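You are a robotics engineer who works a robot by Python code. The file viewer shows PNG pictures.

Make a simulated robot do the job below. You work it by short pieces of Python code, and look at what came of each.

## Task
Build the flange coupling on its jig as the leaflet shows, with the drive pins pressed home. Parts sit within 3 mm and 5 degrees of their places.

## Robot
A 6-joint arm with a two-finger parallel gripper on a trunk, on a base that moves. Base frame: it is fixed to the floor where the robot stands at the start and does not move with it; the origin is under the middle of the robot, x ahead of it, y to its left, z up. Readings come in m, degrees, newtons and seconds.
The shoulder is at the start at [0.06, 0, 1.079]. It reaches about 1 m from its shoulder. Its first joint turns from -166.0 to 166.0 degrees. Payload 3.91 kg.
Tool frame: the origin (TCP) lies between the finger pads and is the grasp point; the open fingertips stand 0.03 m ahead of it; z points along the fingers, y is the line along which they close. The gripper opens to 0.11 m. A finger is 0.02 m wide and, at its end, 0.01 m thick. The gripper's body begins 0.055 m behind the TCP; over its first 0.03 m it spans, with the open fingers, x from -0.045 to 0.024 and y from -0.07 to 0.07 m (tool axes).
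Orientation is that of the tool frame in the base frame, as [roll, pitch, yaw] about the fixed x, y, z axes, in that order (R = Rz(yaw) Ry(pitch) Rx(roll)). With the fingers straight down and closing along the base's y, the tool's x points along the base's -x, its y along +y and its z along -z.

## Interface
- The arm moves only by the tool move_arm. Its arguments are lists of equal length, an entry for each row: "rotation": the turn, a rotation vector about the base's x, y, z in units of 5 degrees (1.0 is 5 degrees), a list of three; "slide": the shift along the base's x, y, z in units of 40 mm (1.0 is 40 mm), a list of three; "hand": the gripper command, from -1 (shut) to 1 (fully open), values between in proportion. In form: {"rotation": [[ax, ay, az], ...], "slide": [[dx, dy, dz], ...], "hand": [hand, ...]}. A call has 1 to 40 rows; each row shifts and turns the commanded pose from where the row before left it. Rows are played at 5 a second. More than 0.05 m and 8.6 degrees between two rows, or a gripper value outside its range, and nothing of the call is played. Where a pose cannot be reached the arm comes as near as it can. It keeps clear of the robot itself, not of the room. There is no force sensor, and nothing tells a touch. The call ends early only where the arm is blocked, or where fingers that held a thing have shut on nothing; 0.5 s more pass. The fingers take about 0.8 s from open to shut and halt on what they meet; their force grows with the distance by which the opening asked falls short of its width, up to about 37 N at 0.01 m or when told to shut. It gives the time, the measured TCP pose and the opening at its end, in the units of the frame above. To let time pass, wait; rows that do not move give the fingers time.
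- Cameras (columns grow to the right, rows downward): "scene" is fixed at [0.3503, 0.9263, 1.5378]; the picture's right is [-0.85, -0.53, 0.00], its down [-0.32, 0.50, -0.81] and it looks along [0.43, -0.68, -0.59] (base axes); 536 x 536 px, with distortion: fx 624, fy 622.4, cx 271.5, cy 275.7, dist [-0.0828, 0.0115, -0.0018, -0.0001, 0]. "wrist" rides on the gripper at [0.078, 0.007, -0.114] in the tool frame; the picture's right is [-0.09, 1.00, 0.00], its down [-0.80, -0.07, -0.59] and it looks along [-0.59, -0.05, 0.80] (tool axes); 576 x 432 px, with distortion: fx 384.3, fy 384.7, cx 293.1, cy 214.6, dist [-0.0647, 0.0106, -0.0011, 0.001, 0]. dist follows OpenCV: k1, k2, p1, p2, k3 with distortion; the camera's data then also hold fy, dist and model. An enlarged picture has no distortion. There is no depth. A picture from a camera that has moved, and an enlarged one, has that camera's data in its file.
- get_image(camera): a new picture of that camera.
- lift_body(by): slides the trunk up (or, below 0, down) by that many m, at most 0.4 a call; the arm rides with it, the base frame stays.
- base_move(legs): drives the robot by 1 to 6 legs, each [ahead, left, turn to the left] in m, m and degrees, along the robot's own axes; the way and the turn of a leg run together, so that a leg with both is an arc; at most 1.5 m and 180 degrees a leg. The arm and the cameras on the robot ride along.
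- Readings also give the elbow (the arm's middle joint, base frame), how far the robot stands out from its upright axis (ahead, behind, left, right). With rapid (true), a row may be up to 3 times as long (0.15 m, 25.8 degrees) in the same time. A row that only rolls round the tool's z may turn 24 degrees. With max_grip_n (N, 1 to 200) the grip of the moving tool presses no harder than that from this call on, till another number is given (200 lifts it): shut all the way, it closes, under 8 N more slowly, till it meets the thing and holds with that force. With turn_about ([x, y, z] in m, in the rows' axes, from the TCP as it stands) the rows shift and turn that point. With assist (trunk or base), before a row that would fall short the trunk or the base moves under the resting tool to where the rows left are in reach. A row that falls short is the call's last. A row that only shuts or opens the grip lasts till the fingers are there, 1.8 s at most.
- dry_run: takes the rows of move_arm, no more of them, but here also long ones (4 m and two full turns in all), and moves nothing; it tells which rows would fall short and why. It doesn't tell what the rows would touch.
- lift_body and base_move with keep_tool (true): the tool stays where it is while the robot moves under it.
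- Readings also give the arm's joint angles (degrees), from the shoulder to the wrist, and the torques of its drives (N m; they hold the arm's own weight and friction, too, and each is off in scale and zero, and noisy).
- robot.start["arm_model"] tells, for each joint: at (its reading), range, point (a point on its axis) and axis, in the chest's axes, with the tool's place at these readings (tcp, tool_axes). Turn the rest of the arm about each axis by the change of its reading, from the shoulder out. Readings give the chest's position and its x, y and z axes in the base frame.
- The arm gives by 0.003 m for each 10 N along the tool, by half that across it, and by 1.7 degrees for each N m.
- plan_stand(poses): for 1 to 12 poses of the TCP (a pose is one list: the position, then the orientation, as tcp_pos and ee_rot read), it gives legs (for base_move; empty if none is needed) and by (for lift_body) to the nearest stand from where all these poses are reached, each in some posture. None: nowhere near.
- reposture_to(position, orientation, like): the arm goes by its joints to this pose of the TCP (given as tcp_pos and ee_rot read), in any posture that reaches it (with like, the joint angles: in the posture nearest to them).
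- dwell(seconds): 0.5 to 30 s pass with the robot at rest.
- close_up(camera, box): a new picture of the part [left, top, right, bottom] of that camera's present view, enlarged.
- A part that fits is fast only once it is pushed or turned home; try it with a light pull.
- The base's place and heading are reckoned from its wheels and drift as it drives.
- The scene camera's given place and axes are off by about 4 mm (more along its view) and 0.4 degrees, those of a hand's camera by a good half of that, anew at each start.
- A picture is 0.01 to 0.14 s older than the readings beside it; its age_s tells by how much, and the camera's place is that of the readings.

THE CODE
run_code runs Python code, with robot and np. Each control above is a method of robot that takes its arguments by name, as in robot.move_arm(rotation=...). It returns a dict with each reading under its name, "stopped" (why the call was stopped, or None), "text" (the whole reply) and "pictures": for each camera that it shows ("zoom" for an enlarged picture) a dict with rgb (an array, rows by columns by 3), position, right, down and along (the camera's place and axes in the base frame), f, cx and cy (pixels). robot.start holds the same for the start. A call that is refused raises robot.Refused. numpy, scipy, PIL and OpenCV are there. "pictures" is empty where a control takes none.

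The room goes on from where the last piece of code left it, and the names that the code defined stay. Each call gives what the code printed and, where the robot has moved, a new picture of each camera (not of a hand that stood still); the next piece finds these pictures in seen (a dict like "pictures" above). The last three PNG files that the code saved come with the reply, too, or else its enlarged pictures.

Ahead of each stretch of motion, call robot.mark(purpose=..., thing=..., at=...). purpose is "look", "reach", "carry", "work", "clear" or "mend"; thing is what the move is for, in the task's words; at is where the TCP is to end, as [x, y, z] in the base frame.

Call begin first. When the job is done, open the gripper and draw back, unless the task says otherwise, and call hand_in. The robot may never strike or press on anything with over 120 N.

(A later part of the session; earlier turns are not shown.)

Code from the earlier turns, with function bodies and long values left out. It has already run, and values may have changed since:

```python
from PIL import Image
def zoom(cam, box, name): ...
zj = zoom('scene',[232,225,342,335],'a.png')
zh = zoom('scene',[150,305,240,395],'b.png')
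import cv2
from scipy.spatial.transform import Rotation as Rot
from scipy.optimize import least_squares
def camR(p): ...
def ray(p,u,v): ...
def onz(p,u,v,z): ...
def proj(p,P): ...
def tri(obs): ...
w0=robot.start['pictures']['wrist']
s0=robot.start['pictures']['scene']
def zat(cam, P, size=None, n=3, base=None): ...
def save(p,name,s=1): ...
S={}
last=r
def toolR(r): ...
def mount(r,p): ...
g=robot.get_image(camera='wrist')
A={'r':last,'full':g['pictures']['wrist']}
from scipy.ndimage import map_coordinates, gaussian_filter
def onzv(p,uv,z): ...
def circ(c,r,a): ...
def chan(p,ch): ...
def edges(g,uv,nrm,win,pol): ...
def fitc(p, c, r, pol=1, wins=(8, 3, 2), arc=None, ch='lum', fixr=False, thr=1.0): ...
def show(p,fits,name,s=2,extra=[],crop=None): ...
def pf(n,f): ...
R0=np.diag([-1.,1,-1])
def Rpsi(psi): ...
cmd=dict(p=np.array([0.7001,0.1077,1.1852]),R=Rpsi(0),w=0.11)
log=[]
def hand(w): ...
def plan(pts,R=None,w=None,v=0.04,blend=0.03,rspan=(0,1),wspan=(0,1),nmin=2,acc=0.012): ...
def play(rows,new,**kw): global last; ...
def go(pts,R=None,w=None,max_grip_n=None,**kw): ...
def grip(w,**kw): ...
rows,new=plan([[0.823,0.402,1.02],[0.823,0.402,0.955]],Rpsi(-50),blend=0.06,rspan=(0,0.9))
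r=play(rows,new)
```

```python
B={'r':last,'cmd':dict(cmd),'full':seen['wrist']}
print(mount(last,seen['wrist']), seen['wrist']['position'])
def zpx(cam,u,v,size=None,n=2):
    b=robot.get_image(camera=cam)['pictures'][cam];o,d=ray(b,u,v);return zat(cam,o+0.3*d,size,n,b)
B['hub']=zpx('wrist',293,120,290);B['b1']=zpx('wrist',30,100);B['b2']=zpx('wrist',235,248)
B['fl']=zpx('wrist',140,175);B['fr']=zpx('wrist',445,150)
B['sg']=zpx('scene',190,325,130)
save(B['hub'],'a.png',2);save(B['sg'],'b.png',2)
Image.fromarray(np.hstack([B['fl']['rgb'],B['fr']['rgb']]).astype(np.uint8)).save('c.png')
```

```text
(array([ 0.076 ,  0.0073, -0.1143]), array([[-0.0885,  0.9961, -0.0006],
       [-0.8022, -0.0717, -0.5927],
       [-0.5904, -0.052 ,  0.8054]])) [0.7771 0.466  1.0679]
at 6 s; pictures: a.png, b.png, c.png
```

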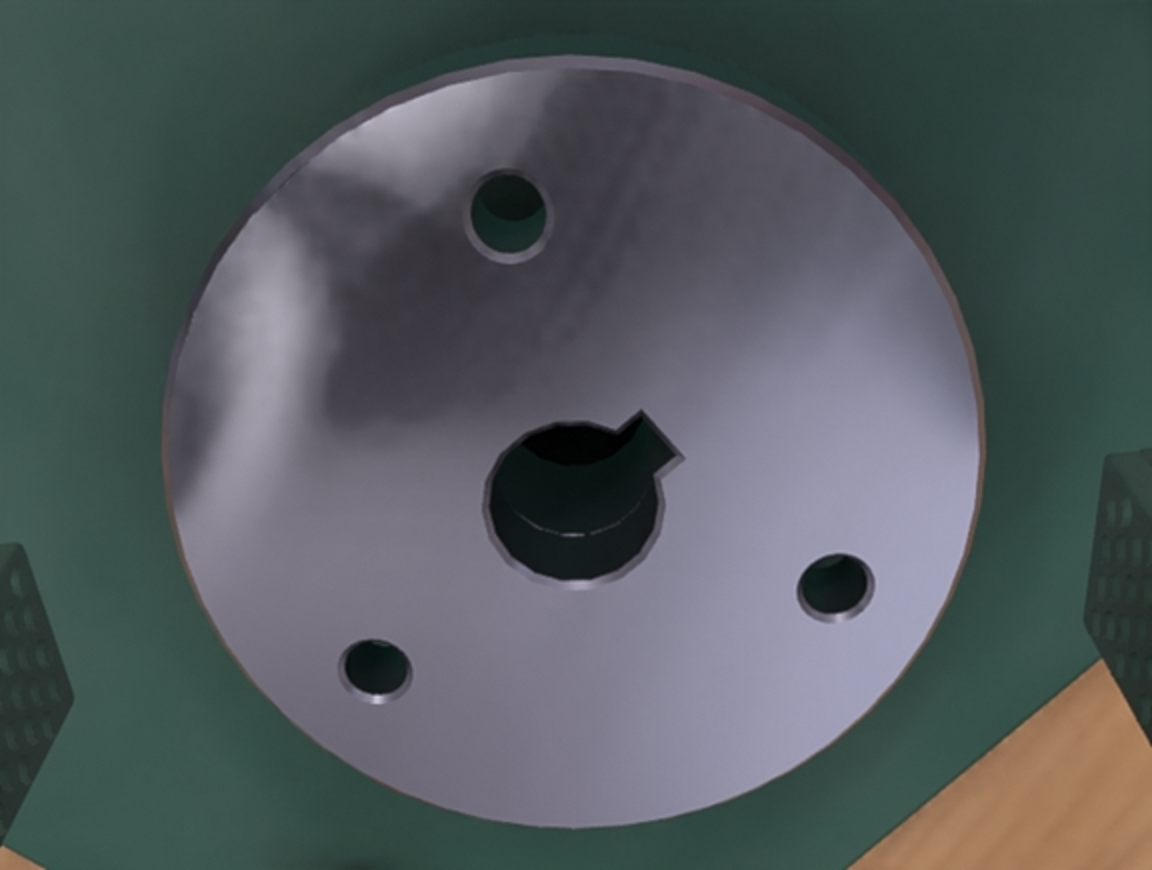

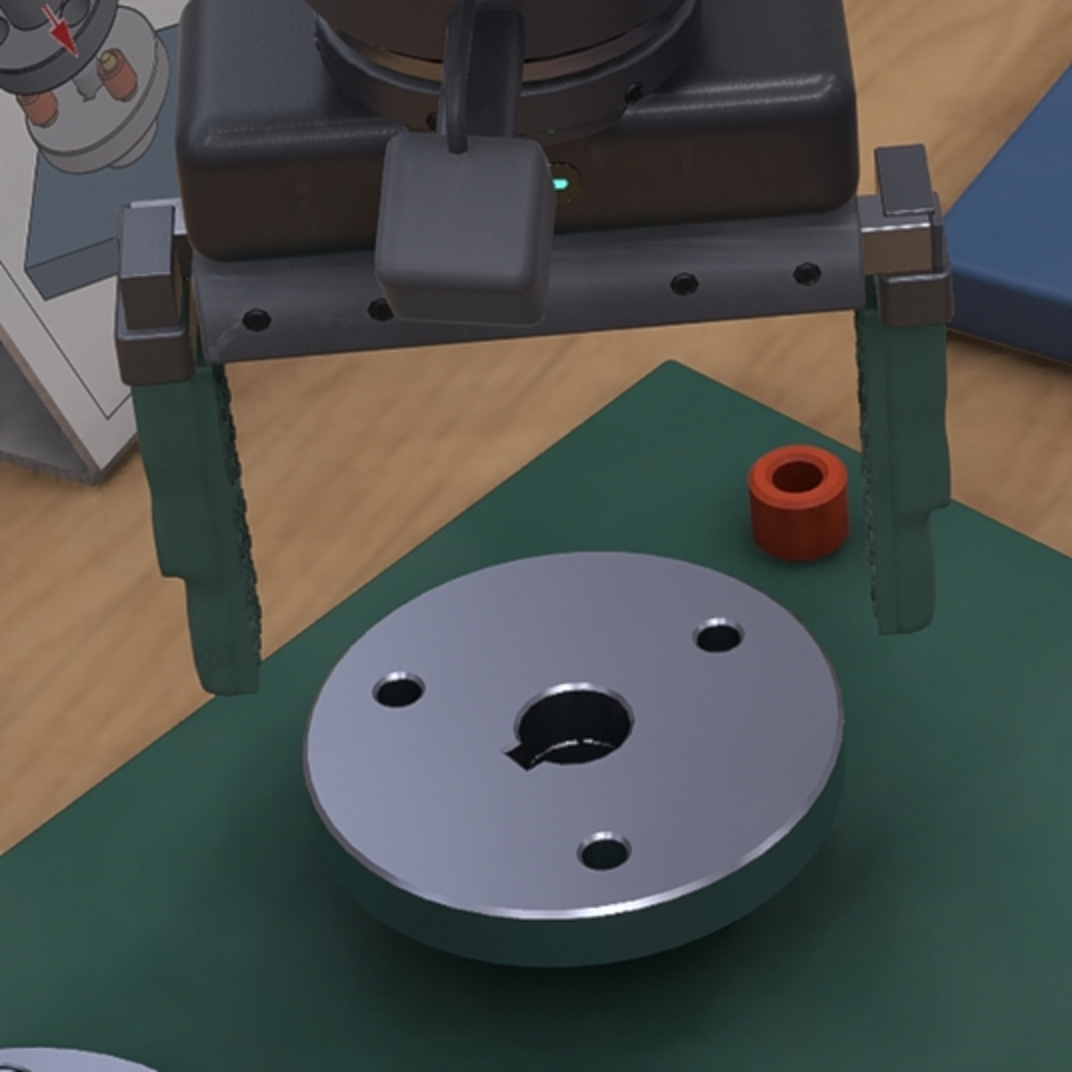

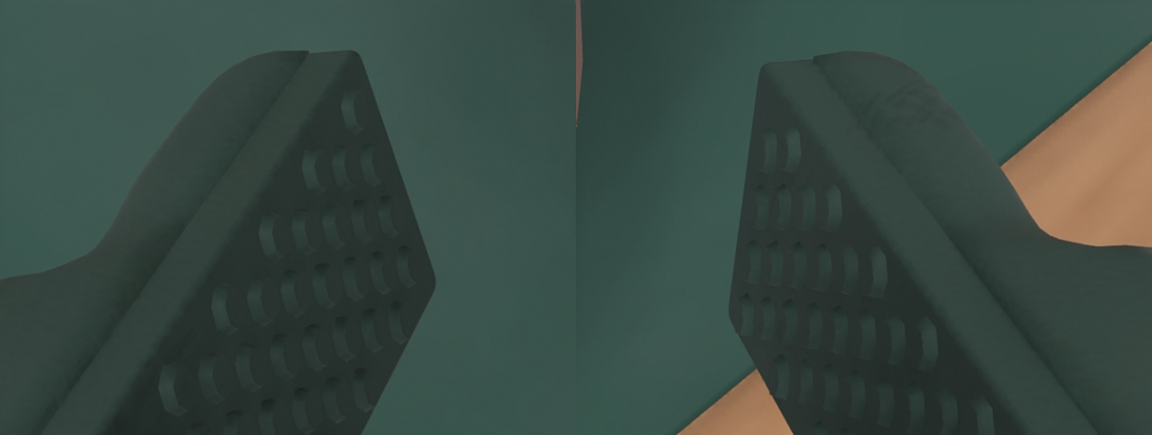

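```python
from scipy.spatial import ConvexHull
def pj(p,P):
    Pc=(np.atleast_2d(P)-p['position'])@camR(p).T
    return np.c_[p['cx']+p['f']*Pc[:,0]/Pc[:,2],p['cy']+p['f']*Pc[:,1]/Pc[:,2]]
AA=np.radians(np.arange(0,360,3))
def solid(c,prof,tilt=(0,0)): return np.vstack([circ(np.array(c)+[dz*tilt[0],dz*tilt[1],dz],r,AA) for r,dz in prof])
def siledges(p,P,ch,pol,win,mask=None,step=3):
    uv=pj(p,P);h=uv[ConvexHull(uv).vertices];h=np.vstack([h,h[:1]])
    d=np.diff(h,axis=0);l=np.linalg.norm(d,axis=1);sl=np.r_[0,np.cumsum(l)]
    t=np.arange(0,sl[-1],step);i=np.searchsorted(sl,t,'right')-1
    q=h[i]+d[i]*((t-sl[i])/l[i])[:,None];n=np.c_[d[i,1],-d[i,0]]/l[i][:,None]
    n*=np.sign(((q-uv.mean(0))*n).sum(1))[:,None]
    E,s,ok=edges(chan(p,ch),q,n,win,pol)
    if mask is not None: ok&=mask(q,n)
    ok&=s>max(1,0.2*np.percentile(s[ok],75))
    return E[ok],n[ok]
def silres(p,P,E,n): return (E*n).sum(1)-(n@pj(p,P).T).max(1)
def fitsil(views,model,q0,wins=(12,4,2.5),prior=None):
    # views: list of (picture, channel, polarity, mask)
    q=np.array(q0,float)
    for w in wins:
        ob=[(p,)+siledges(p,model(q),ch,pol,w,m) for p,ch,pol,m in views]
        f=lambda x:np.concatenate([silres(p,model(x),E,n) for p,E,n in ob]+([prior(x)] if prior else []))
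        q=least_squares(f,q,loss='cauchy',f_scale=max(.5,w/4),x_scale=1e-3).x
    return q,float(np.median(abs(f(q)))),ob
def showsil(p,P,name=None,s=1,E=None):
    im=cv2.resize(np.clip(p['rgb'],0,255).astype(np.uint8),None,fx=s,fy=s,interpolation=cv2.INTER_CUBIC)
    for uv,col in [(pj(p,P),(0,255,0))]+([(E,(0,255,255))] if E is not None else []):
        for u,v in uv:
            x,y=int(round((u+.5)*s-.5)),int(round((v+.5)*s-.5))
            if 0<=x<im.shape[1] and 0<=y<im.shape[0]: im[y,x]=col
    if name: Image.fromarray(im).save(name)
    return im
def tile(ims,name,cols=2):
    H=max(i.shape[0] for i in ims);W=max(i.shape[1] for i in ims);n=-(-len(ims)//cols)
    o=np.zeros((H*n,W*cols,3),np.uint8)
    for k,i in enumerate(ims): o[k//cols*H:k//cols*H+i.shape[0],k%cols*W:k%cols*W+i.shape[1]]=np.clip(i,0,255)
    Image.fromarray(o).save(name)
def bprof(r=0.01,h=0.016,c=0.001): return [(r-c,0),(r,-c),(r,-h+c),(r-c,-h)]
ims=[];OBS=[]
def redc(p,near=None):
    m=((chan(p,'red')>45)&(p['rgb'][...,0]>1.9*p['rgb'][...,1])).astype(np.uint8);n,l,st,ce=cv2.connectedComponentsWithStats(m);return ce[1+st[1:,4].argmax()]
for st,p,nm in [('S',S['b0'],'b0'),('S',S['b1'],'b1'),('S',S['b2'],'b2'),('A',A['b1'],'b1'),('B',B['b1'],'b1')]:
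    c=onz(p,*redc(p),0.861)
    mod=lambda q:solid([q[0],q[1],0.868],bprof(q[2],q[3]))
    q,m,ob=fitsil([(p,'red',1,None)],mod,[c[0],c[1],0.01,0.016],wins=(25,10,4,2.5))
    print(st,nm,q*1e3,m);ims.append(showsil(p,mod(q)))
tile(ims+[B['b2']['rgb']],'a.png',3)
```

```text
S b0 [720.086  454.8694   9.9882  15.7598] 0.05222577308933296
S b1 [698.6149 327.0994   9.9758  15.7321] 0.009831353382253383
S b2 [844.463  300.5728   9.9702  15.7076] 0.0062444454764829516
A b1 [700.8463 329.7248  10.2557  16.1062] 0.0043024068083354905
B b1 [695.0661 321.2338  10.4912  16.3178] 0.005077102869563532
at 6 s; pictures: a.png
```

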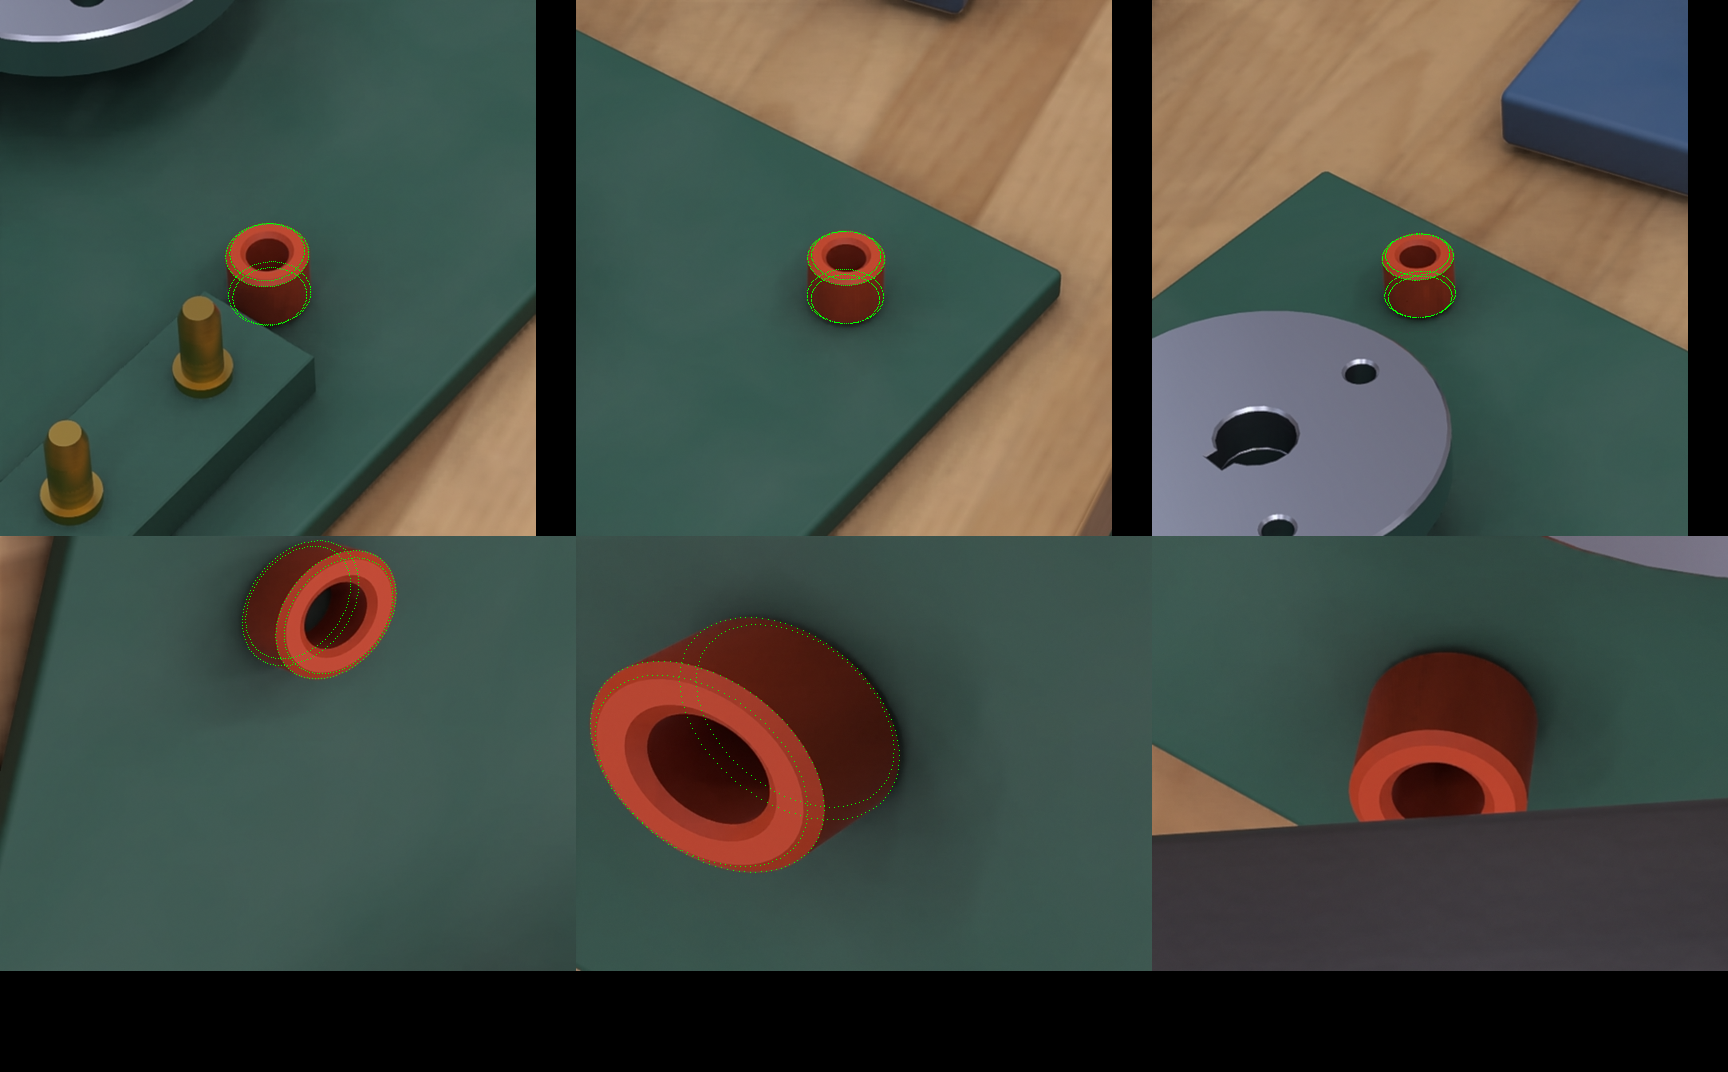

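```python
def edges(g,uv,nrm,win,pol):
    t=np.arange(-win,win+.01,0.25)
    P=uv[:,None,:]+t[None,:,None]*nrm[:,None,:]
    v=map_coordinates(g,[P[...,1],P[...,0]],order=3,mode='nearest')
    d=np.gradient(v,axis=1)*4; d=np.abs(d) if pol==0 else -pol*d
    i=d.argmax(1);s=d.max(1);k=np.arange(len(i));j=np.clip(i,1,len(t)-2)
    den=d[k,j-1]-2*d[k,j]+d[k,j+1];off=np.clip(0.5*(d[k,j-1]-d[k,j+1])/np.where(abs(den)<1e-9,-1e-9,den),-.5,.5)*.25
    E=uv+(t[i]+off)[:,None]*nrm
    ok=(i>0)&(i<len(t)-1)&(E[:,0]>2)&(E[:,1]>2)&(E[:,0]<g.shape[1]-3)&(E[:,1]<g.shape[0]-3)
    return E,s,ok
def blob(p,u,v,R):
    # centre of a dark round mark near (u,v)
    g=chan(p,'lum');y,x=np.mgrid[:g.shape[0],:g.shape[1]];d=np.hypot(x-u,y-v)
    bg=np.median(g[(d>R*.85)&(d<R)]);lo=np.percentile(g[d<R],3)
    pts=np.argwhere((g<(bg+lo)/2)&(d<R*.85))[:,::-1].astype(np.float32)
    M=cv2.moments(cv2.convexHull(pts));return np.array([M['m10']/M['m00'],M['m01']/M['m00']])
SCW=[zpx('wrist',u,v) for u,v in [(36,299),(138,295),(413,278),(530,270)]]
ims=[];scw=[]
for p,(u,v) in zip(SCW,[(36,299),(138,295),(413,278),(530,270)]):
    o,d=ray(seen['wrist'],u,v);uv=pj(p,o+d)[0];c=blob(p,*uv,115);scw.append(c)
    im=(p['rgb']*1.5).clip(0,255).astype(np.uint8);cv2.circle(im,tuple(np.round(c).astype(int)),2,(0,255,0),-1);ims.append(im)
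tile(ims,'a.png')
scB=[blob(B['sg'],u/2,v/2,11) for u,v in [(806,273),(683,284),(257,320)]];print(scB)
scA=[blob(A['grip'],u,v,13) for u,v in [(451,61),(419,85),(335,143),(298,168)]];print(scA)
save(A['grip'],'b.png',2)
```

```text
[array([403.2039, 137.1383]), array([341.6487, 142.4032]), array([128.    , 160.2721])]
[array([450.1528,  62.5417]), array([417.9365,  85.0181]), array([334.3314, 143.5692]), array([297.8056, 169.1648])]
at 6 s; pictures: a.png, b.png
```

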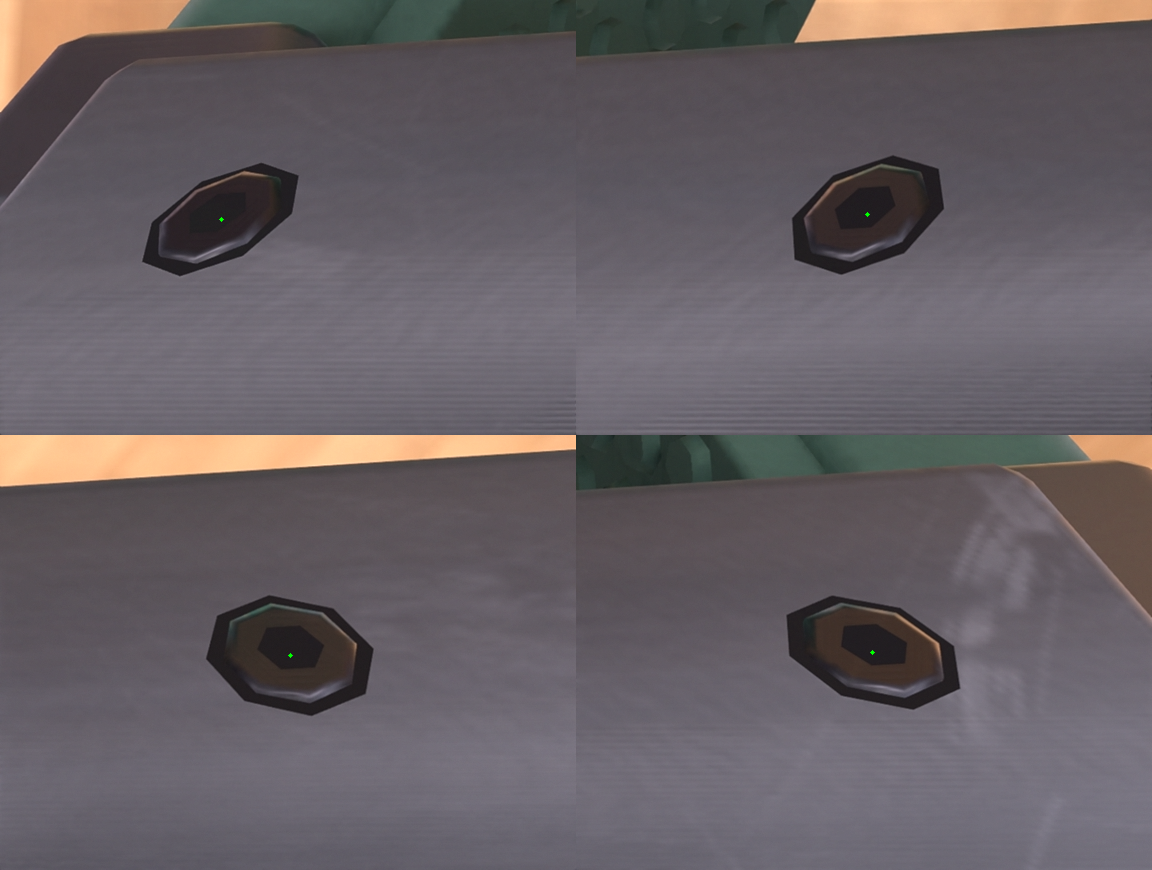

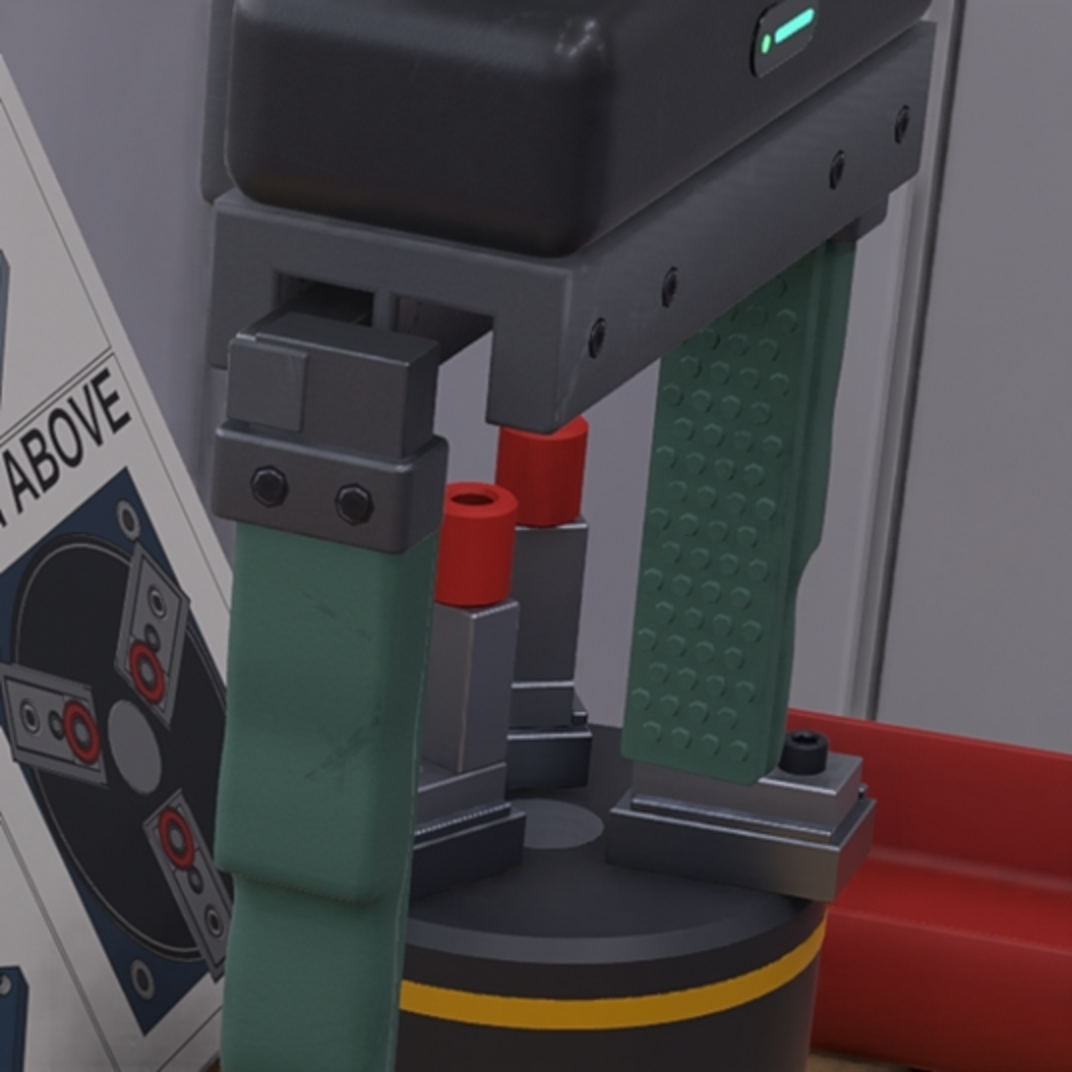

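```python
MR=Rot.from_matrix([mount(robot.start,w0)[1],mount(A['r'],A['full'])[1],mount(B['r'],B['full'])[1]]).mean().as_matrix()
MP=np.array([0.078,0.007,-0.114]);SR=camR(s0);SP=np.array(s0['position'])
PAR={};PRI={};OBS=[];ST={};EXTRA=[];d2r=np.pi/180
def par(n,v,s=None):
    PAR[n]=np.array(v,float).ravel()
    if s is not None: PRI[n]=(PAR[n].copy(),np.broadcast_to(np.array(s,float),PAR[n].shape))
par('sc',np.zeros(6),[.006,.006,.005]+[.4*d2r]*3);par('mt',np.zeros(6),[.0025]*3+[.25*d2r]*3);par('mn',np.zeros(6),[.0003]*3+[.06*d2r]*3)
par('off',np.zeros(6),[.002]*3+[.2*d2r]*3);par('fs',[0,0],0.001)
par('scr',[0.022,-0.065,0.045,0.025],0.005);par('fin',[0.0095,0.0555,0.03],[.001,.0005,.0005])
def station(n,r=None,c=None,pic=None,loose=1):
    r=r or last;c=dict(c or cmd);pic=pic or robot.get_image(camera='wrist')['pictures']['wrist']
    ST[n]=dict(p=c['p'].copy(),R=c['R'],tp=np.array(r['tcp_pos']),tR=toolR(r),cp=np.array(pic['position']),cR=camR(pic),loose=loose);par('st'+n,PAR['off'].copy())
def rv(x): return cv2.Rodrigues(np.asarray(x,float))[0]
def lg(R): return 0.5*np.array([R[2,1]-R[1,2],R[0,2]-R[2,0],R[1,0]-R[0,1]])
def tpose(Q,n): d=Q['st'+n];return ST[n]['p']+d[:3],rv(d[3:])@ST[n]['R']
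def cpose(Q,n):
    if n=='S': return SP+Q['sc'][:3],SR@rv(Q['sc'][3:]).T
    mp,mr=MP+Q['mt'][:3],MR@rv(Q['mt'][3:]).T
    if n=='T': return mp,mr
    p,R=tpose(Q,n);return p+R@mp,mr@R.T
def cal(p,n):
    q=dict(p);o,R=cpose(PAR,n);q.update(position=o,right=R[0],down=R[1],along=R[2],f=p['f']*(1+PAR['fs'][int(n!='S')]));return q
def obs(n,p,uv,fn,s=0.7,tag='',size=None):
    if isinstance(fn,str): tag=tag or fn;fn=(lambda k:lambda Q:Q[k])(fn)
    OBS.append(dict(n=n,f=p['f'],c=np.array([p['cx'],p['cy']]),uv=np.array(uv,float),fn=fn,s=s,tag=tag,size=size))
def resid(Q,verbose=False):
    out=[(Q[k]-m)/s for k,(m,s) in PRI.items()];CP={n:cpose(Q,n) for n in list(ST)+['S','T']}
    for n,s in ST.items():
        p,R=tpose(Q,n)
        out+=[(p-s['tp'])/.0007,lg(R@s['tR'].T)/(.07*d2r),(p+R@(MP+Q['mn'][:3])-s['cp'])/.0007,lg(R@rv(Q['mn'][3:])@MR.T@s['cR'])/(.07*d2r),(Q['st'+n]-Q['off'])/np.array([.0008]*3+[.15*d2r]*3)/s['loose']]
    for o in OBS:
        c,R=CP[o['n']];X=R@(o['fn'](Q)-c);f=o['f']*(1+Q['fs'][int(o['n']!='S')]);e=o['c']+f*X[:2]/X[2]-o['uv'];out.append(e/o['s'])
        e2=0
        if o['size']: k,v,s=o['size'];e2=f*Q[k][0]/X[2]-v;out.append([e2/s])
        if verbose and (verbose is True or np.abs(e).max()/o['s']>verbose): print(o['n'],o['tag'],e.round(2),round(e2,2))
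    for f in EXTRA: out.append(np.atleast_1d(f(Q)))
    return np.concatenate(out)
def solve(verbose=False):
    global SD
    ks=list(PAR);ix=np.cumsum([0]+[len(PAR[k]) for k in ks]);un=lambda x:{k:x[ix[i]:ix[i+1]] for i,k in enumerate(ks)}
    r=least_squares(lambda x:resid(un(x)),np.concatenate([PAR[k] for k in ks]),x_scale=1e-3,loss='soft_l1',f_scale=2,max_nfev=25)
    PAR.update(un(r.x.copy()));SD=un(np.sqrt(np.diag(np.linalg.pinv(r.jac.T@r.jac))));resid(PAR,verbose);print('cost',r.cost,len(r.fun)-len(r.x))
def rep(*ks):
    for k in ks: print(k,(PAR[k]*1e3).round(2),'+-',(SD[k]*1e3).round(2))
def intool(n,fn):
    def g(Q): p,R=tpose(Q,n);return p+R@fn(Q)
    return g
def screw(i): return lambda Q:np.array([Q['scr'][0],[-Q['scr'][2],-Q['scr'][3],Q['scr'][3],Q['scr'][2]][i],Q['scr'][1]])
def fing(sx,sy): return lambda Q:Q['fin']*[sx,sy,1]
for i in range(4): obs('T',SCW[i],scw[i],screw(i),2,'scr');obs('S',A['grip'],scA[i],intool('A',screw(i)),1,'scrA')
for i,c in zip([0,1,3],scB): obs('S',B['sg'],c,intool('B',screw(i)),.5,'scrB')
obs('T',B['fl'],(358,49),fing(1,-1),4,'fin');obs('T',B['fl'],(437,285),fing(-1,-1),4,'fin');obs('T',B['fr'],(761-576,63),fing(1,1),4,'fin');obs('T',B['fr'],(728-576,316),fing(-1,1),4,'fin')
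obs('S',A['grip'],(310,378),intool('A',fing(-1,-1)),2,'finA');obs('S',A['grip'],(379,393),intool('A',fing(1,-1)),2,'finA')
# bushes
par('zb',[0.875]);par('rb',[0.01],0.0003)
def xyz(k,zk,dz=0): return lambda Q:np.array([Q[k][0],Q[k][1],Q[zk][0]+dz])
def depth(p,c): return (camR(p)@(np.array(c)-p['position']))[2]
def addbush(st,p,nm,mask=None,c=None):
    if c is None: c=onz(p,*redc(p),0.868)
    mod=lambda q:solid([q[0],q[1],0.875],bprof(q[2],q[2]*1.57,q[2]*.1))
    q,m,ob=fitsil([(p,'red',1,mask)],mod,[c[0],c[1],0.01],wins=(25,10,4,2.5))
    if nm not in PAR: par(nm,q[:2])
    C=[q[0],q[1],0.875];obs(st,p,pj(p,C)[0],xyz(nm,'zb'),.5,nm,('rb',p['f']*q[2]/depth(p,C),.3));print(st,nm,q*1e3,round(m,2));return showsil(p,mod(q))
for st,p,nm in [('S',S['b0'],'b0'),('S',S['b1'],'b1'),('S',S['b2'],'b2'),('A',A['b1'],'b1'),('B',B['b1'],'b1')]: addbush(st,p,nm)
im=addbush('B',B['b2'],'b2',lambda q,n:q[:,1]<258,onz(B['b2'],286,260,0.875))
# hub on tray
par('hub',[0.822,0.40,0.895,77*d2r]);par('pcr',[0.035],0.0005)
def hole(k,i,dz=0): return lambda Q:Q[k][:3]+[Q['pcr'][0]*np.cos(Q[k][3]+(60+120*i)*d2r),Q['pcr'][0]*np.sin(Q[k][3]+(60+120*i)*d2r),dz]
h2=lambda u,v:((u+.5)/2-.5,(v+.5)/2-.5)
for i,uv in enumerate([(574,684.5),(738.5,373),(277.5,451.5)]): obs('S',S['hub'],h2(*uv),hole('hub',i),.6,'hole')
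for i,uv in enumerate([(508,216.5),(375.5,671.5),(835.5,588)]): obs('B',B['hub'],h2(*uv),hole('hub',i),.6,'hole')
obs('A',A['hub'],(365.5,223),hole('hub',1),1,'hole');obs('A',A['hub'],(485,350.3),hole('hub',2),1,'hole')
# shaft top
par('sh',[0.816,0.141,0.92]);par('rsh',[0.008],0.001)
fa=fitc(A['jig'],onz(A['jig'],277,322,0.92),0.008);pf('shA',fa)
fs=fitc(S['jig'],onz(S['jig'],269,176,0.92),0.008,pol=0,wins=(3,2));pf('shS',fs)
obs('A',A['jig'],fa['uv'],'sh',.5,size=('rsh',A['jig']['f']*fa['r']/depth(A['jig'],fa['c']),.3));obs('S',S['jig'],fs['uv'],'sh',.6)
solve(True);rep('sc','mt','mn','off','fs','scr','fin','zb','rb','hub','pcr','sh','rsh','stA','stB','b0','b1','b2')
show(S['jig'],[fs],'a.png',6,crop=(220,140,320,220))
```

```text
S b0 [716.21   459.8161   9.8957] 0.06
S b1 [694.9648 333.3779   9.8846] 0.07
S b2 [839.2877 307.1238   9.8812] 0.07
A b1 [699.5822 326.2324  10.0963] 0.05
B b1 [697.9108 326.2568  10.1192] 0.09
B b2 [846.1539 297.9186  10.1246] 0.05
shA [0.8155 0.1412 0.92  ] r 8.17 med 0.05 n 180 [276.3486 322.8884]
shS [0.8084 0.1508 0.92  ] r 7.88 med 0.10 n 126 [268.3294 176.2154]
Traceback (most recent call last):
  File "code16", line 42, in <lambda>
    r=least_squares(lambda x:resid(un(x)),np.concatenate([PAR[k] for k in ks]),x_scale=1e-3,loss='soft_l1',f_scale=2,max_nfev=25)
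                             ~~~~~^^^^^^^
  File "code16", line 33, in resid
    c,R=CP[o['n']];X=R@(o['fn'](Q)-c);f=o['f']*(1+Q['fs'][int(o['n']!='S')]);e=o['c']+f*X[:2]/X[2]-o['uv'];out.append(e/o['s'])
                        ~~~~~~~^^^
  File "code16", line 47, in g
    def g(Q): p,R=tpose(Q,n);return p+R@fn(Q)
                  ~~~~~^^^^^
  File "code16", line 16, in tpose
    def tpose(Q,n): d=Q['st'+n];return ST[n]['p']+d[:3],rv(d[3:])@ST[n]['R']
                      ~^^^^^^^^
KeyError: 'stA'
at 6 s; pictures: none, as the robot has not moved
```

```python
station('A',A['r'],dict(p=np.array([0.7001,0.1077,1.1852]),R=Rpsi(0)),A['full']);station('B',B['r'],B['cmd'],B['full'])
solve(True);rep('sc','mt','mn','off','fs','scr','fin','zb','rb','hub','pcr','sh','rsh','stA','stB','b0','b1','b2')
show(S['jig'],[fs],'a.png',6,crop=(220,140,320,220))
```

```text
T scr [ 0.26 -0.33] 0
S scrA [ 0.45 -0.47] 0
T scr [-0.02 -0.3 ] 0
S scrA [ 0.08 -0.06] 0
T scr [-0.18  0.09] 0
S scrA [-0.08  0.23] 0
T scr [0.03 0.34] 0
S scrA [0.02 0.22] 0
S scrB [ 0.03 -0.01] 0
S scrB [ 0.07 -0.12] 0
S scrB [-0.01 -0.09] 0
T fin [-0.07 -0.82] 0
T fin [ 0.96 -0.98] 0
T fin [ 0.26 -0.76] 0
T fin [0.21 0.74] 0
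S finA [-0.13 -0.49] 0
S finA [-2.54 -0.45] 0
S b0 [-0.  0.] -0.02
S b1 [-0.24  0.04] -0.03
S b2 [ 0.27 -0.12] -0.05
A b1 [-0.07 -0.01] -0.04
B b1 [-0.07  0.01] 0.05
B b2 [ 0.1  -0.06] 0.0
S hole [-0.12  0.03] 0
S hole [-0.15  0.27] 0
S hole [0.18 0.15] 0
B hole [-0.17 -0.04] 0
B hole [-0.1   0.18] 0
B hole [0.14 0.33] 0
A hole [0.06 0.14] 0
A hole [ 0.2  -0.07] 0
A sh [-0.   -0.01] -0.0
S sh [-0.01 -0.01] 0
cost 10.2476492848172 83
sc [ 1.84  6.07  3.8  -7.08 -3.4  -2.85] +- [1.51 1.55 1.85 1.33 1.48 1.28]
mt [-3.88  1.24  2.25  1.2  -0.72 -1.07] +- [0.4  0.11 0.73 0.85 1.57 1.03]
mn [-0.2  -0.06 -0.03  0.04 -0.03  0.13] +- [0.3  0.28 0.28 0.77 0.79 0.78]
off [-0.71  0.25 -0.6  -0.06  0.72  1.36] +- [0.71 0.66 0.66 1.72 1.73 1.74]
fs [-0.14 -0.06] +- [0.99 0.94]
scr [ 23.11 -64.09  45.95  25.21] +- [0.32 0.68 0.12 0.08]
fin [ 9.77 55.75 29.94] +- [0.15 0.26 0.49]
zb [875.47] +- [0.82]
rb [10.01] +- [0.03]
hub [ 824.59  400.19  897.57 1340.2 ] +- [0.54 0.55 0.85 2.12]
pcr [34.96] +- [0.09]
sh [815.4  142.23 923.87] +- [0.54 0.49 0.86]
rsh [8.03] +- [0.06]
stA [-0.16 -0.04 -0.42 -0.47  1.48  1.64] +- [0.45 0.46 0.46 0.84 0.87 0.81]
stB [-1.4   0.58 -0.89  0.31  0.37  1.83] +- [0.49 0.5  0.46 0.88 0.84 0.81]
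b0 [723.35 454.53] +- [0.59 0.59]
b1 [701.96 325.91] +- [0.55 0.5 ]
b2 [848.58 298.11] +- [0.59 0.54]
at 6 s; pictures: a.png
```

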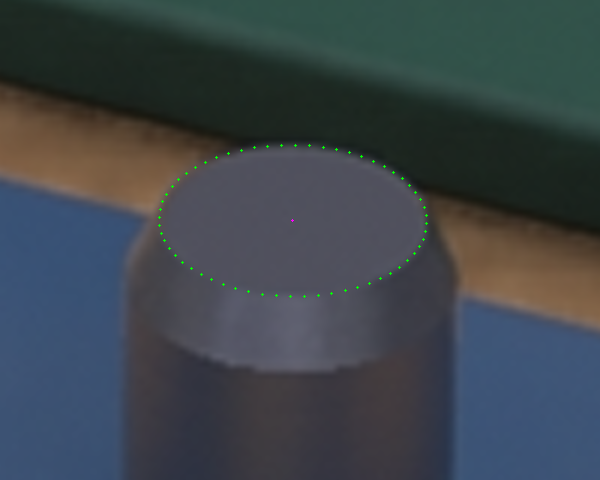

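```python
sj=cal(S['jig'],'S');aj=cal(A['jigw'],'A');ak=cal(A['jig'],'A')
for a,b in [((741,905),(860,80)),((1014,487),(146,242)),((29,705),(908,713)),((352,319),(303,826))]:
    print(tri([(sj,*h2(*a)),(aj,*h2(*b))]))
def line(p,a,b,z,ch,pol):
    a,b=np.array(a,float),np.array(b,float);t=np.linspace(.1,.9,60)[:,None];n=np.array([(b-a)[1],-(b-a)[0]]);n/=np.linalg.norm(n)
    E,s,ok=edges(chan(p,ch),a+(b-a)*t,np.tile(n,(60,1)),5,pol);X=onzv(p,E[ok],z)[:,:2];d=np.linalg.svd(X-X.mean(0))[2][0]
    return np.degrees(np.arctan2(d[1],d[0]))%90, abs(d[0]*(X.mean(0)-PAR['sh'][:2])[1]-d[1]*(X.mean(0)-PAR['sh'][:2])[0])
for a,b in [((146,242),(303,826)),((303,826),(908,713)),((908,713),(860,80))]: print(line(aj,h2(*a),h2(*b),0.871,'blue',0))
for uv in [(231,147),(257,142)]:
    d=onz(ak,*uv,0.8735)-PAR['sh'];print(d,np.degrees(np.arctan2(d[1],d[0])))
X,e=tri([(ak,257.5,216),(sj,*h2(594,464))]);d=X-PAR['sh'];print(X,e,d,np.degrees(np.arctan2(d[1],d[0])))
P=solid(PAR['sh'],[(0.008,0),(0.01,-0.004),(0.01,-0.052)])
tile([showsil(sj,P),showsil(ak,P),showsil(cal(S['hub'],'S'),solid(PAR['hub'][:3],[(0.049,0),(0.05,-0.001),(0.05,-0.013),(0.0105,-0.001)])),showsil(cal(B['hub'],'B'),solid(PAR['hub'][:3],[(0.049,0),(0.05,-0.001),(0.0105,-0.001),(0.0105,-0.014),(0.0105,-0.037)]))],'a.png')
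```

```text
(array([0.738 , 0.2016, 0.8711]), [4.709765222256297e-05, 4.709765222241642e-05])
(array([0.7562, 0.0651, 0.8708]), [0.00023434679953745062, 0.00023434679953726327])
(array([0.8743, 0.2196, 0.8705]), [0.00011000478063269543, 0.00011000478063243123])
(array([0.8926, 0.0825, 0.8699]), [3.877167030171962e-05, 3.877167030188799e-05])
(np.float64(7.469357421332291), np.float64(0.06965995919274075))
(np.float64(7.519869185373466), np.float64(0.06877204576147193))
(np.float64(7.472664841499892), np.float64(0.06936894445558367))
[-0.0128 -0.0043 -0.0504] -161.44603357367217
[-0.0134  0.0008 -0.0504] 176.7808744378795
[0.804  0.1408 0.903 ] [3.093478764310392e-05, 3.09347876431748e-05] [-0.0114 -0.0015 -0.0209] -172.68838028994443
at 6 s; pictures: a.png
```

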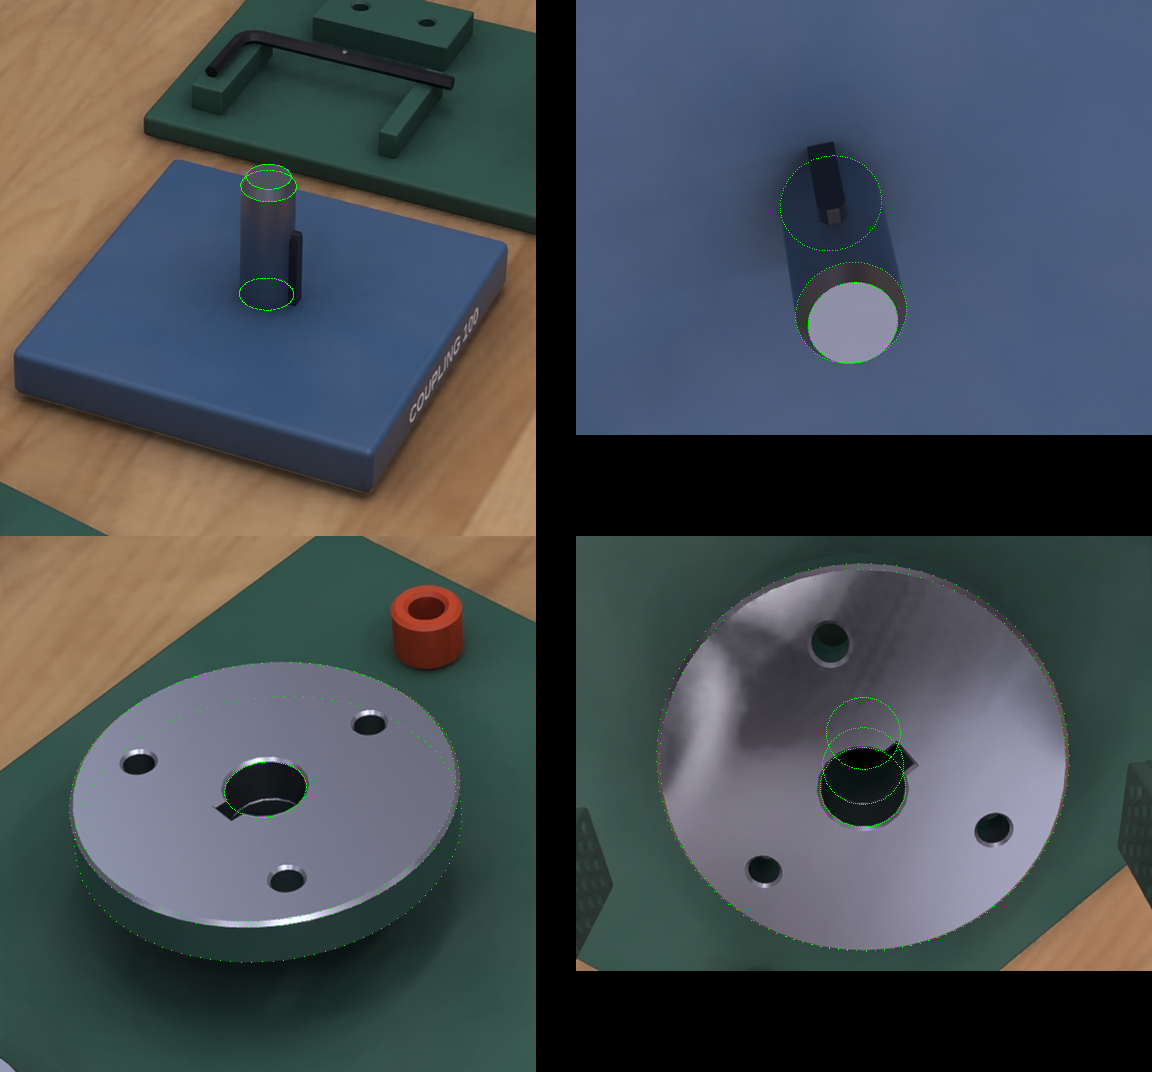

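```python
t=np.r_[PAR['hub'][:2],0.899]-PAR['stB'][:3]
robot.mark(purpose='reach',thing='lower flange hub',at=t.tolist())
go([t]);grip(0.0)
station('C');C={}
C['hub']=zpx('wrist',293,170,400);C['sg']=zat('scene',cmd['p']+[0,0,0.03],130)
save(C['hub'],'a.png',2);save(C['sg'],'b.png',2)
```

```text
t 7.7 stop None cmd [0.826  0.3996 0.8999] meas-cmd mm [-2.6959 -0.2191 -0.1858] rot [-0.   0.   0.1] grip 0.11 tq [-0.57, -18.6, 0.27, -7.43, -0.73, 0.0, 0.01]
t 8.7 stop None cmd [0.826  0.3996 0.8999] meas-cmd mm [-2.6959 -0.2191 -0.4858] rot [-0.04  0.36  0.1 ] grip 0.0996 tq [-0.69, -19.42, 0.63, -7.77, -0.84, 0.1, -0.03]
at 9 s; pictures: scene, wrist, a.png, b.png
```

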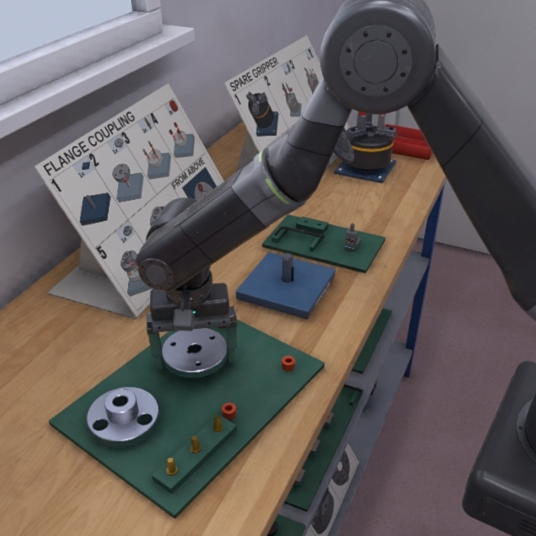

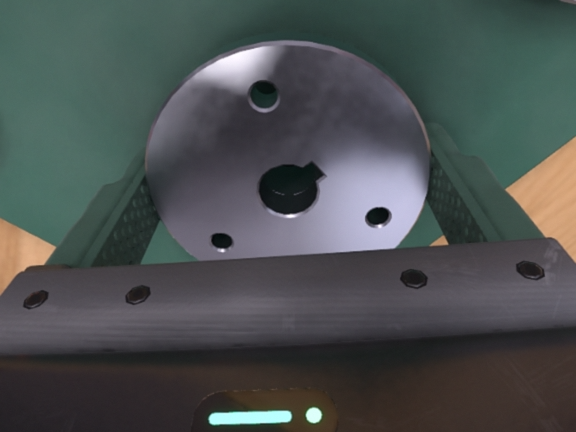

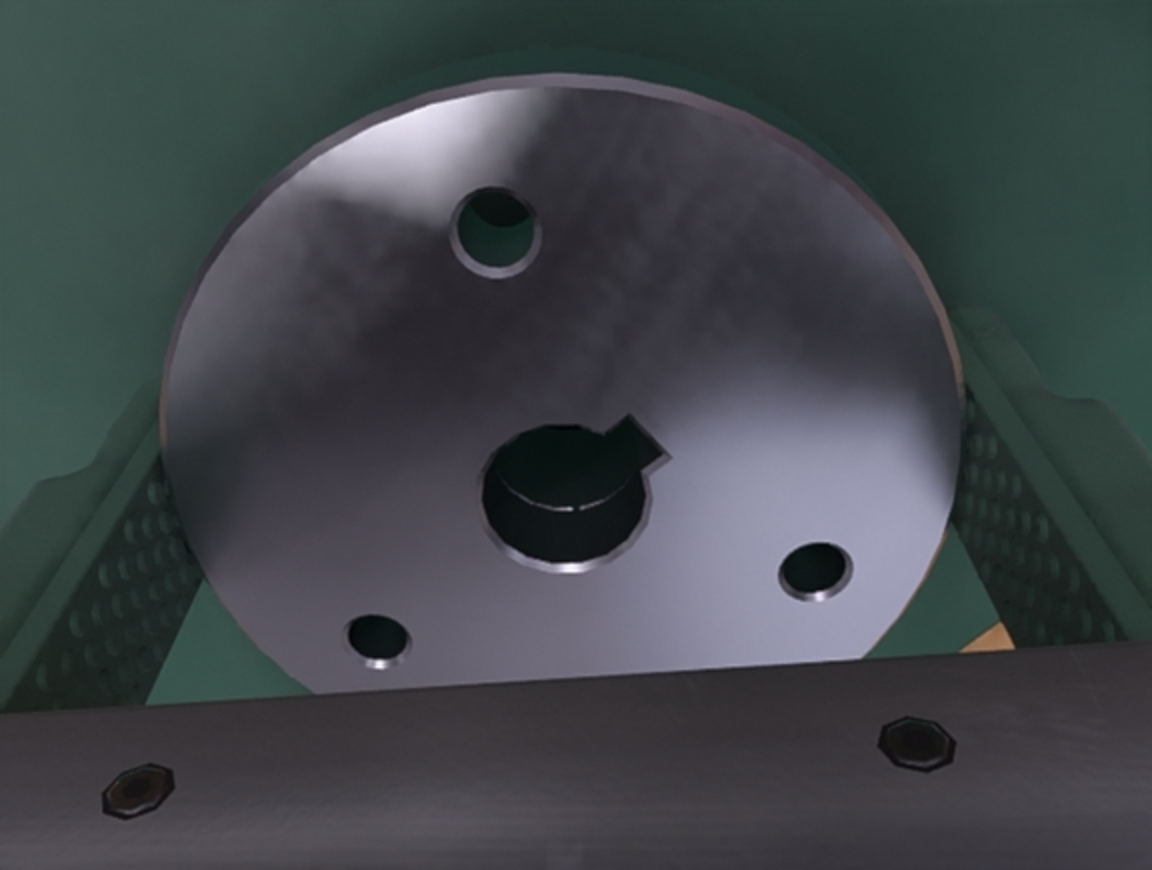

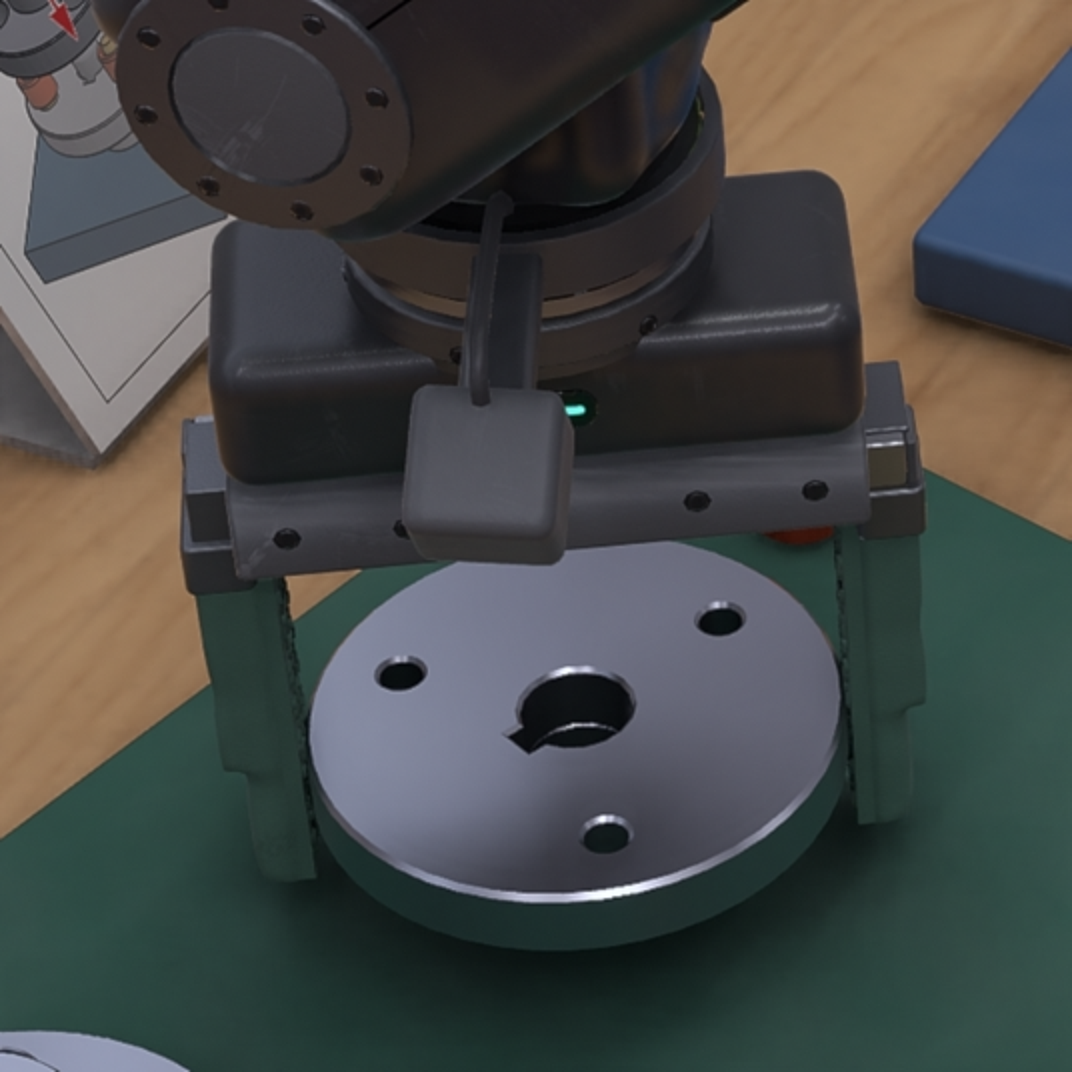

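```python
pc=cal(C['hub'],'C');f0=fitc(pc,onz(pc,248,113,PAR['hub'][2]-0.001),0.0041,pol=-1,ch='R');pf('h0',f0)
f1=fitc(pc,onz(pc,248,116,PAR['hub'][2]),0.005,pol=1,ch='lum',arc=(70,290),wins=(3,2));pf('h0 outer',f1)
print(tri([(pc,*f0['uv']),(pc,*f1['uv'])])[0], (f1['c']-f0['c'])*1e3)
def addscrews(st,p,idx=(0,1,2,3)):
    q=cal(p,'S');out=[]
    for i in idx:
        fn=intool(st,screw(i));X=fn(PAR);uv=pj(q,X)[0];R=q['f']*0.0038/depth(q,X)
        c=blob(p,*uv,R*1.3);c=blob(p,*c,R);c=blob(p,*c,R);obs('S',p,c,fn,.5,'scr'+st);out.append((c-uv).round(1))
    print('screws',out)
addscrews('C',C['sg'],(0,1,3))
par('hubC',PAR['hub'])
for i,uv in enumerate([(607,834),(720,618),(401,673)]): obs('S',C['sg'],h2(*uv),hole('hubC',i),.6,'hole')
for i,uv in enumerate([(496,233),(378,641.5),(815.5,572)]): obs('C',C['hub'],h2(*uv),hole('hubC',i),.6,'hole')
solve(1);rep('hub','hubC','stB','stC','off','mt','sh')
p,R=tpose(PAR,'C');hin=R.T@(PAR['hubC'][:3]-p);print(hin*1e3)
```

```text
h0 [0.7991 0.4245 0.8966] r 4.36 med 0.33 n 148 [247.093  113.3138]
h0 outer [0.7993 0.4243 0.8976] r 4.99 med 0.04 n 93 [247.1741 116.2758]
[0.784  0.4619 1.0111] [ 0.2259 -0.2042  1.    ]
screws [array([1. , 0.1]), array([ 1., -0.]), array([1.1, 0.8])]
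S finA [-2.61 -0.43] 0
cost 17.31243282673323 109
hub [ 824.14  400.07  897.68 1340.47] +- [0.45 0.47 0.8  2.09]
hubC [ 823.62  400.17  898.05 1340.25] +- [0.48 0.5  0.83 2.58]
stB [-1.82  0.41 -0.84  0.61  0.85  1.9 ] +- [0.4  0.4  0.39 0.86 0.84 0.79]
stC [-1.85 -0.03 -0.38 -1.51  3.94  1.27] +- [0.42 0.42 0.42 0.91 1.1  0.91]
off [-1.31  0.09 -0.53 -0.42  1.86  1.39] +- [0.6  0.55 0.55 1.49 1.55 1.49]
mt [-3.85  1.22  2.29  1.09 -1.03 -1.24] +- [0.39 0.11 0.71 0.83 1.48 1.02]
sh [815.04 142.2  923.92] +- [0.48 0.48 0.81]
[ 0.7831 -0.0234  1.464 ]
at 9 s; pictures: none, as the robot has not moved
```

```python
psi=-50+187.5-PAR['hubC'][3]/d2r
t=np.r_[PAR['sh'][:2],0.9685]-Rpsi(psi)@hin-PAR['off'][:3];print(psi,t)
rows,new=plan([[cmd['p'][0],cmd['p'][1],0.995],[t[0],t[1],0.995],t],Rpsi(psi),blend=[(0.08,0.1),(0.06,0.025)],rspan=(0.06,0.97))
print(len(rows['hand']),robot.dry_run(**rows)['text'])
robot.mark(purpose='carry',thing='lower flange hub',at=t.tolist())
play(rows,new)
station('D');D={}
D['hub']=zpx('wrist',293,170,400);D['sg']=zat('scene',cmd['p']+[0,0,0.0],130);D['s6']=zat('scene',cmd['p']-[0,0,0.03])
save(D['hub'],'a.png',2);save(D['sg'],'b.png',2)
```

```text
60.709477653677865 [0.8167 0.1428 0.9705]
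21 every row is in reach
t 13.9 stop None cmd [0.8167 0.1428 0.9705] meas-cmd mm [-2.0139  1.0904 -0.1893] rot [-0.26  0.15  0.09] grip 0.0996 tq [-0.28, -19.14, 0.74, -10.01, -1.19, 0.03, 0.07]
at 14 s; pictures: scene, wrist, a.png, b.png
```

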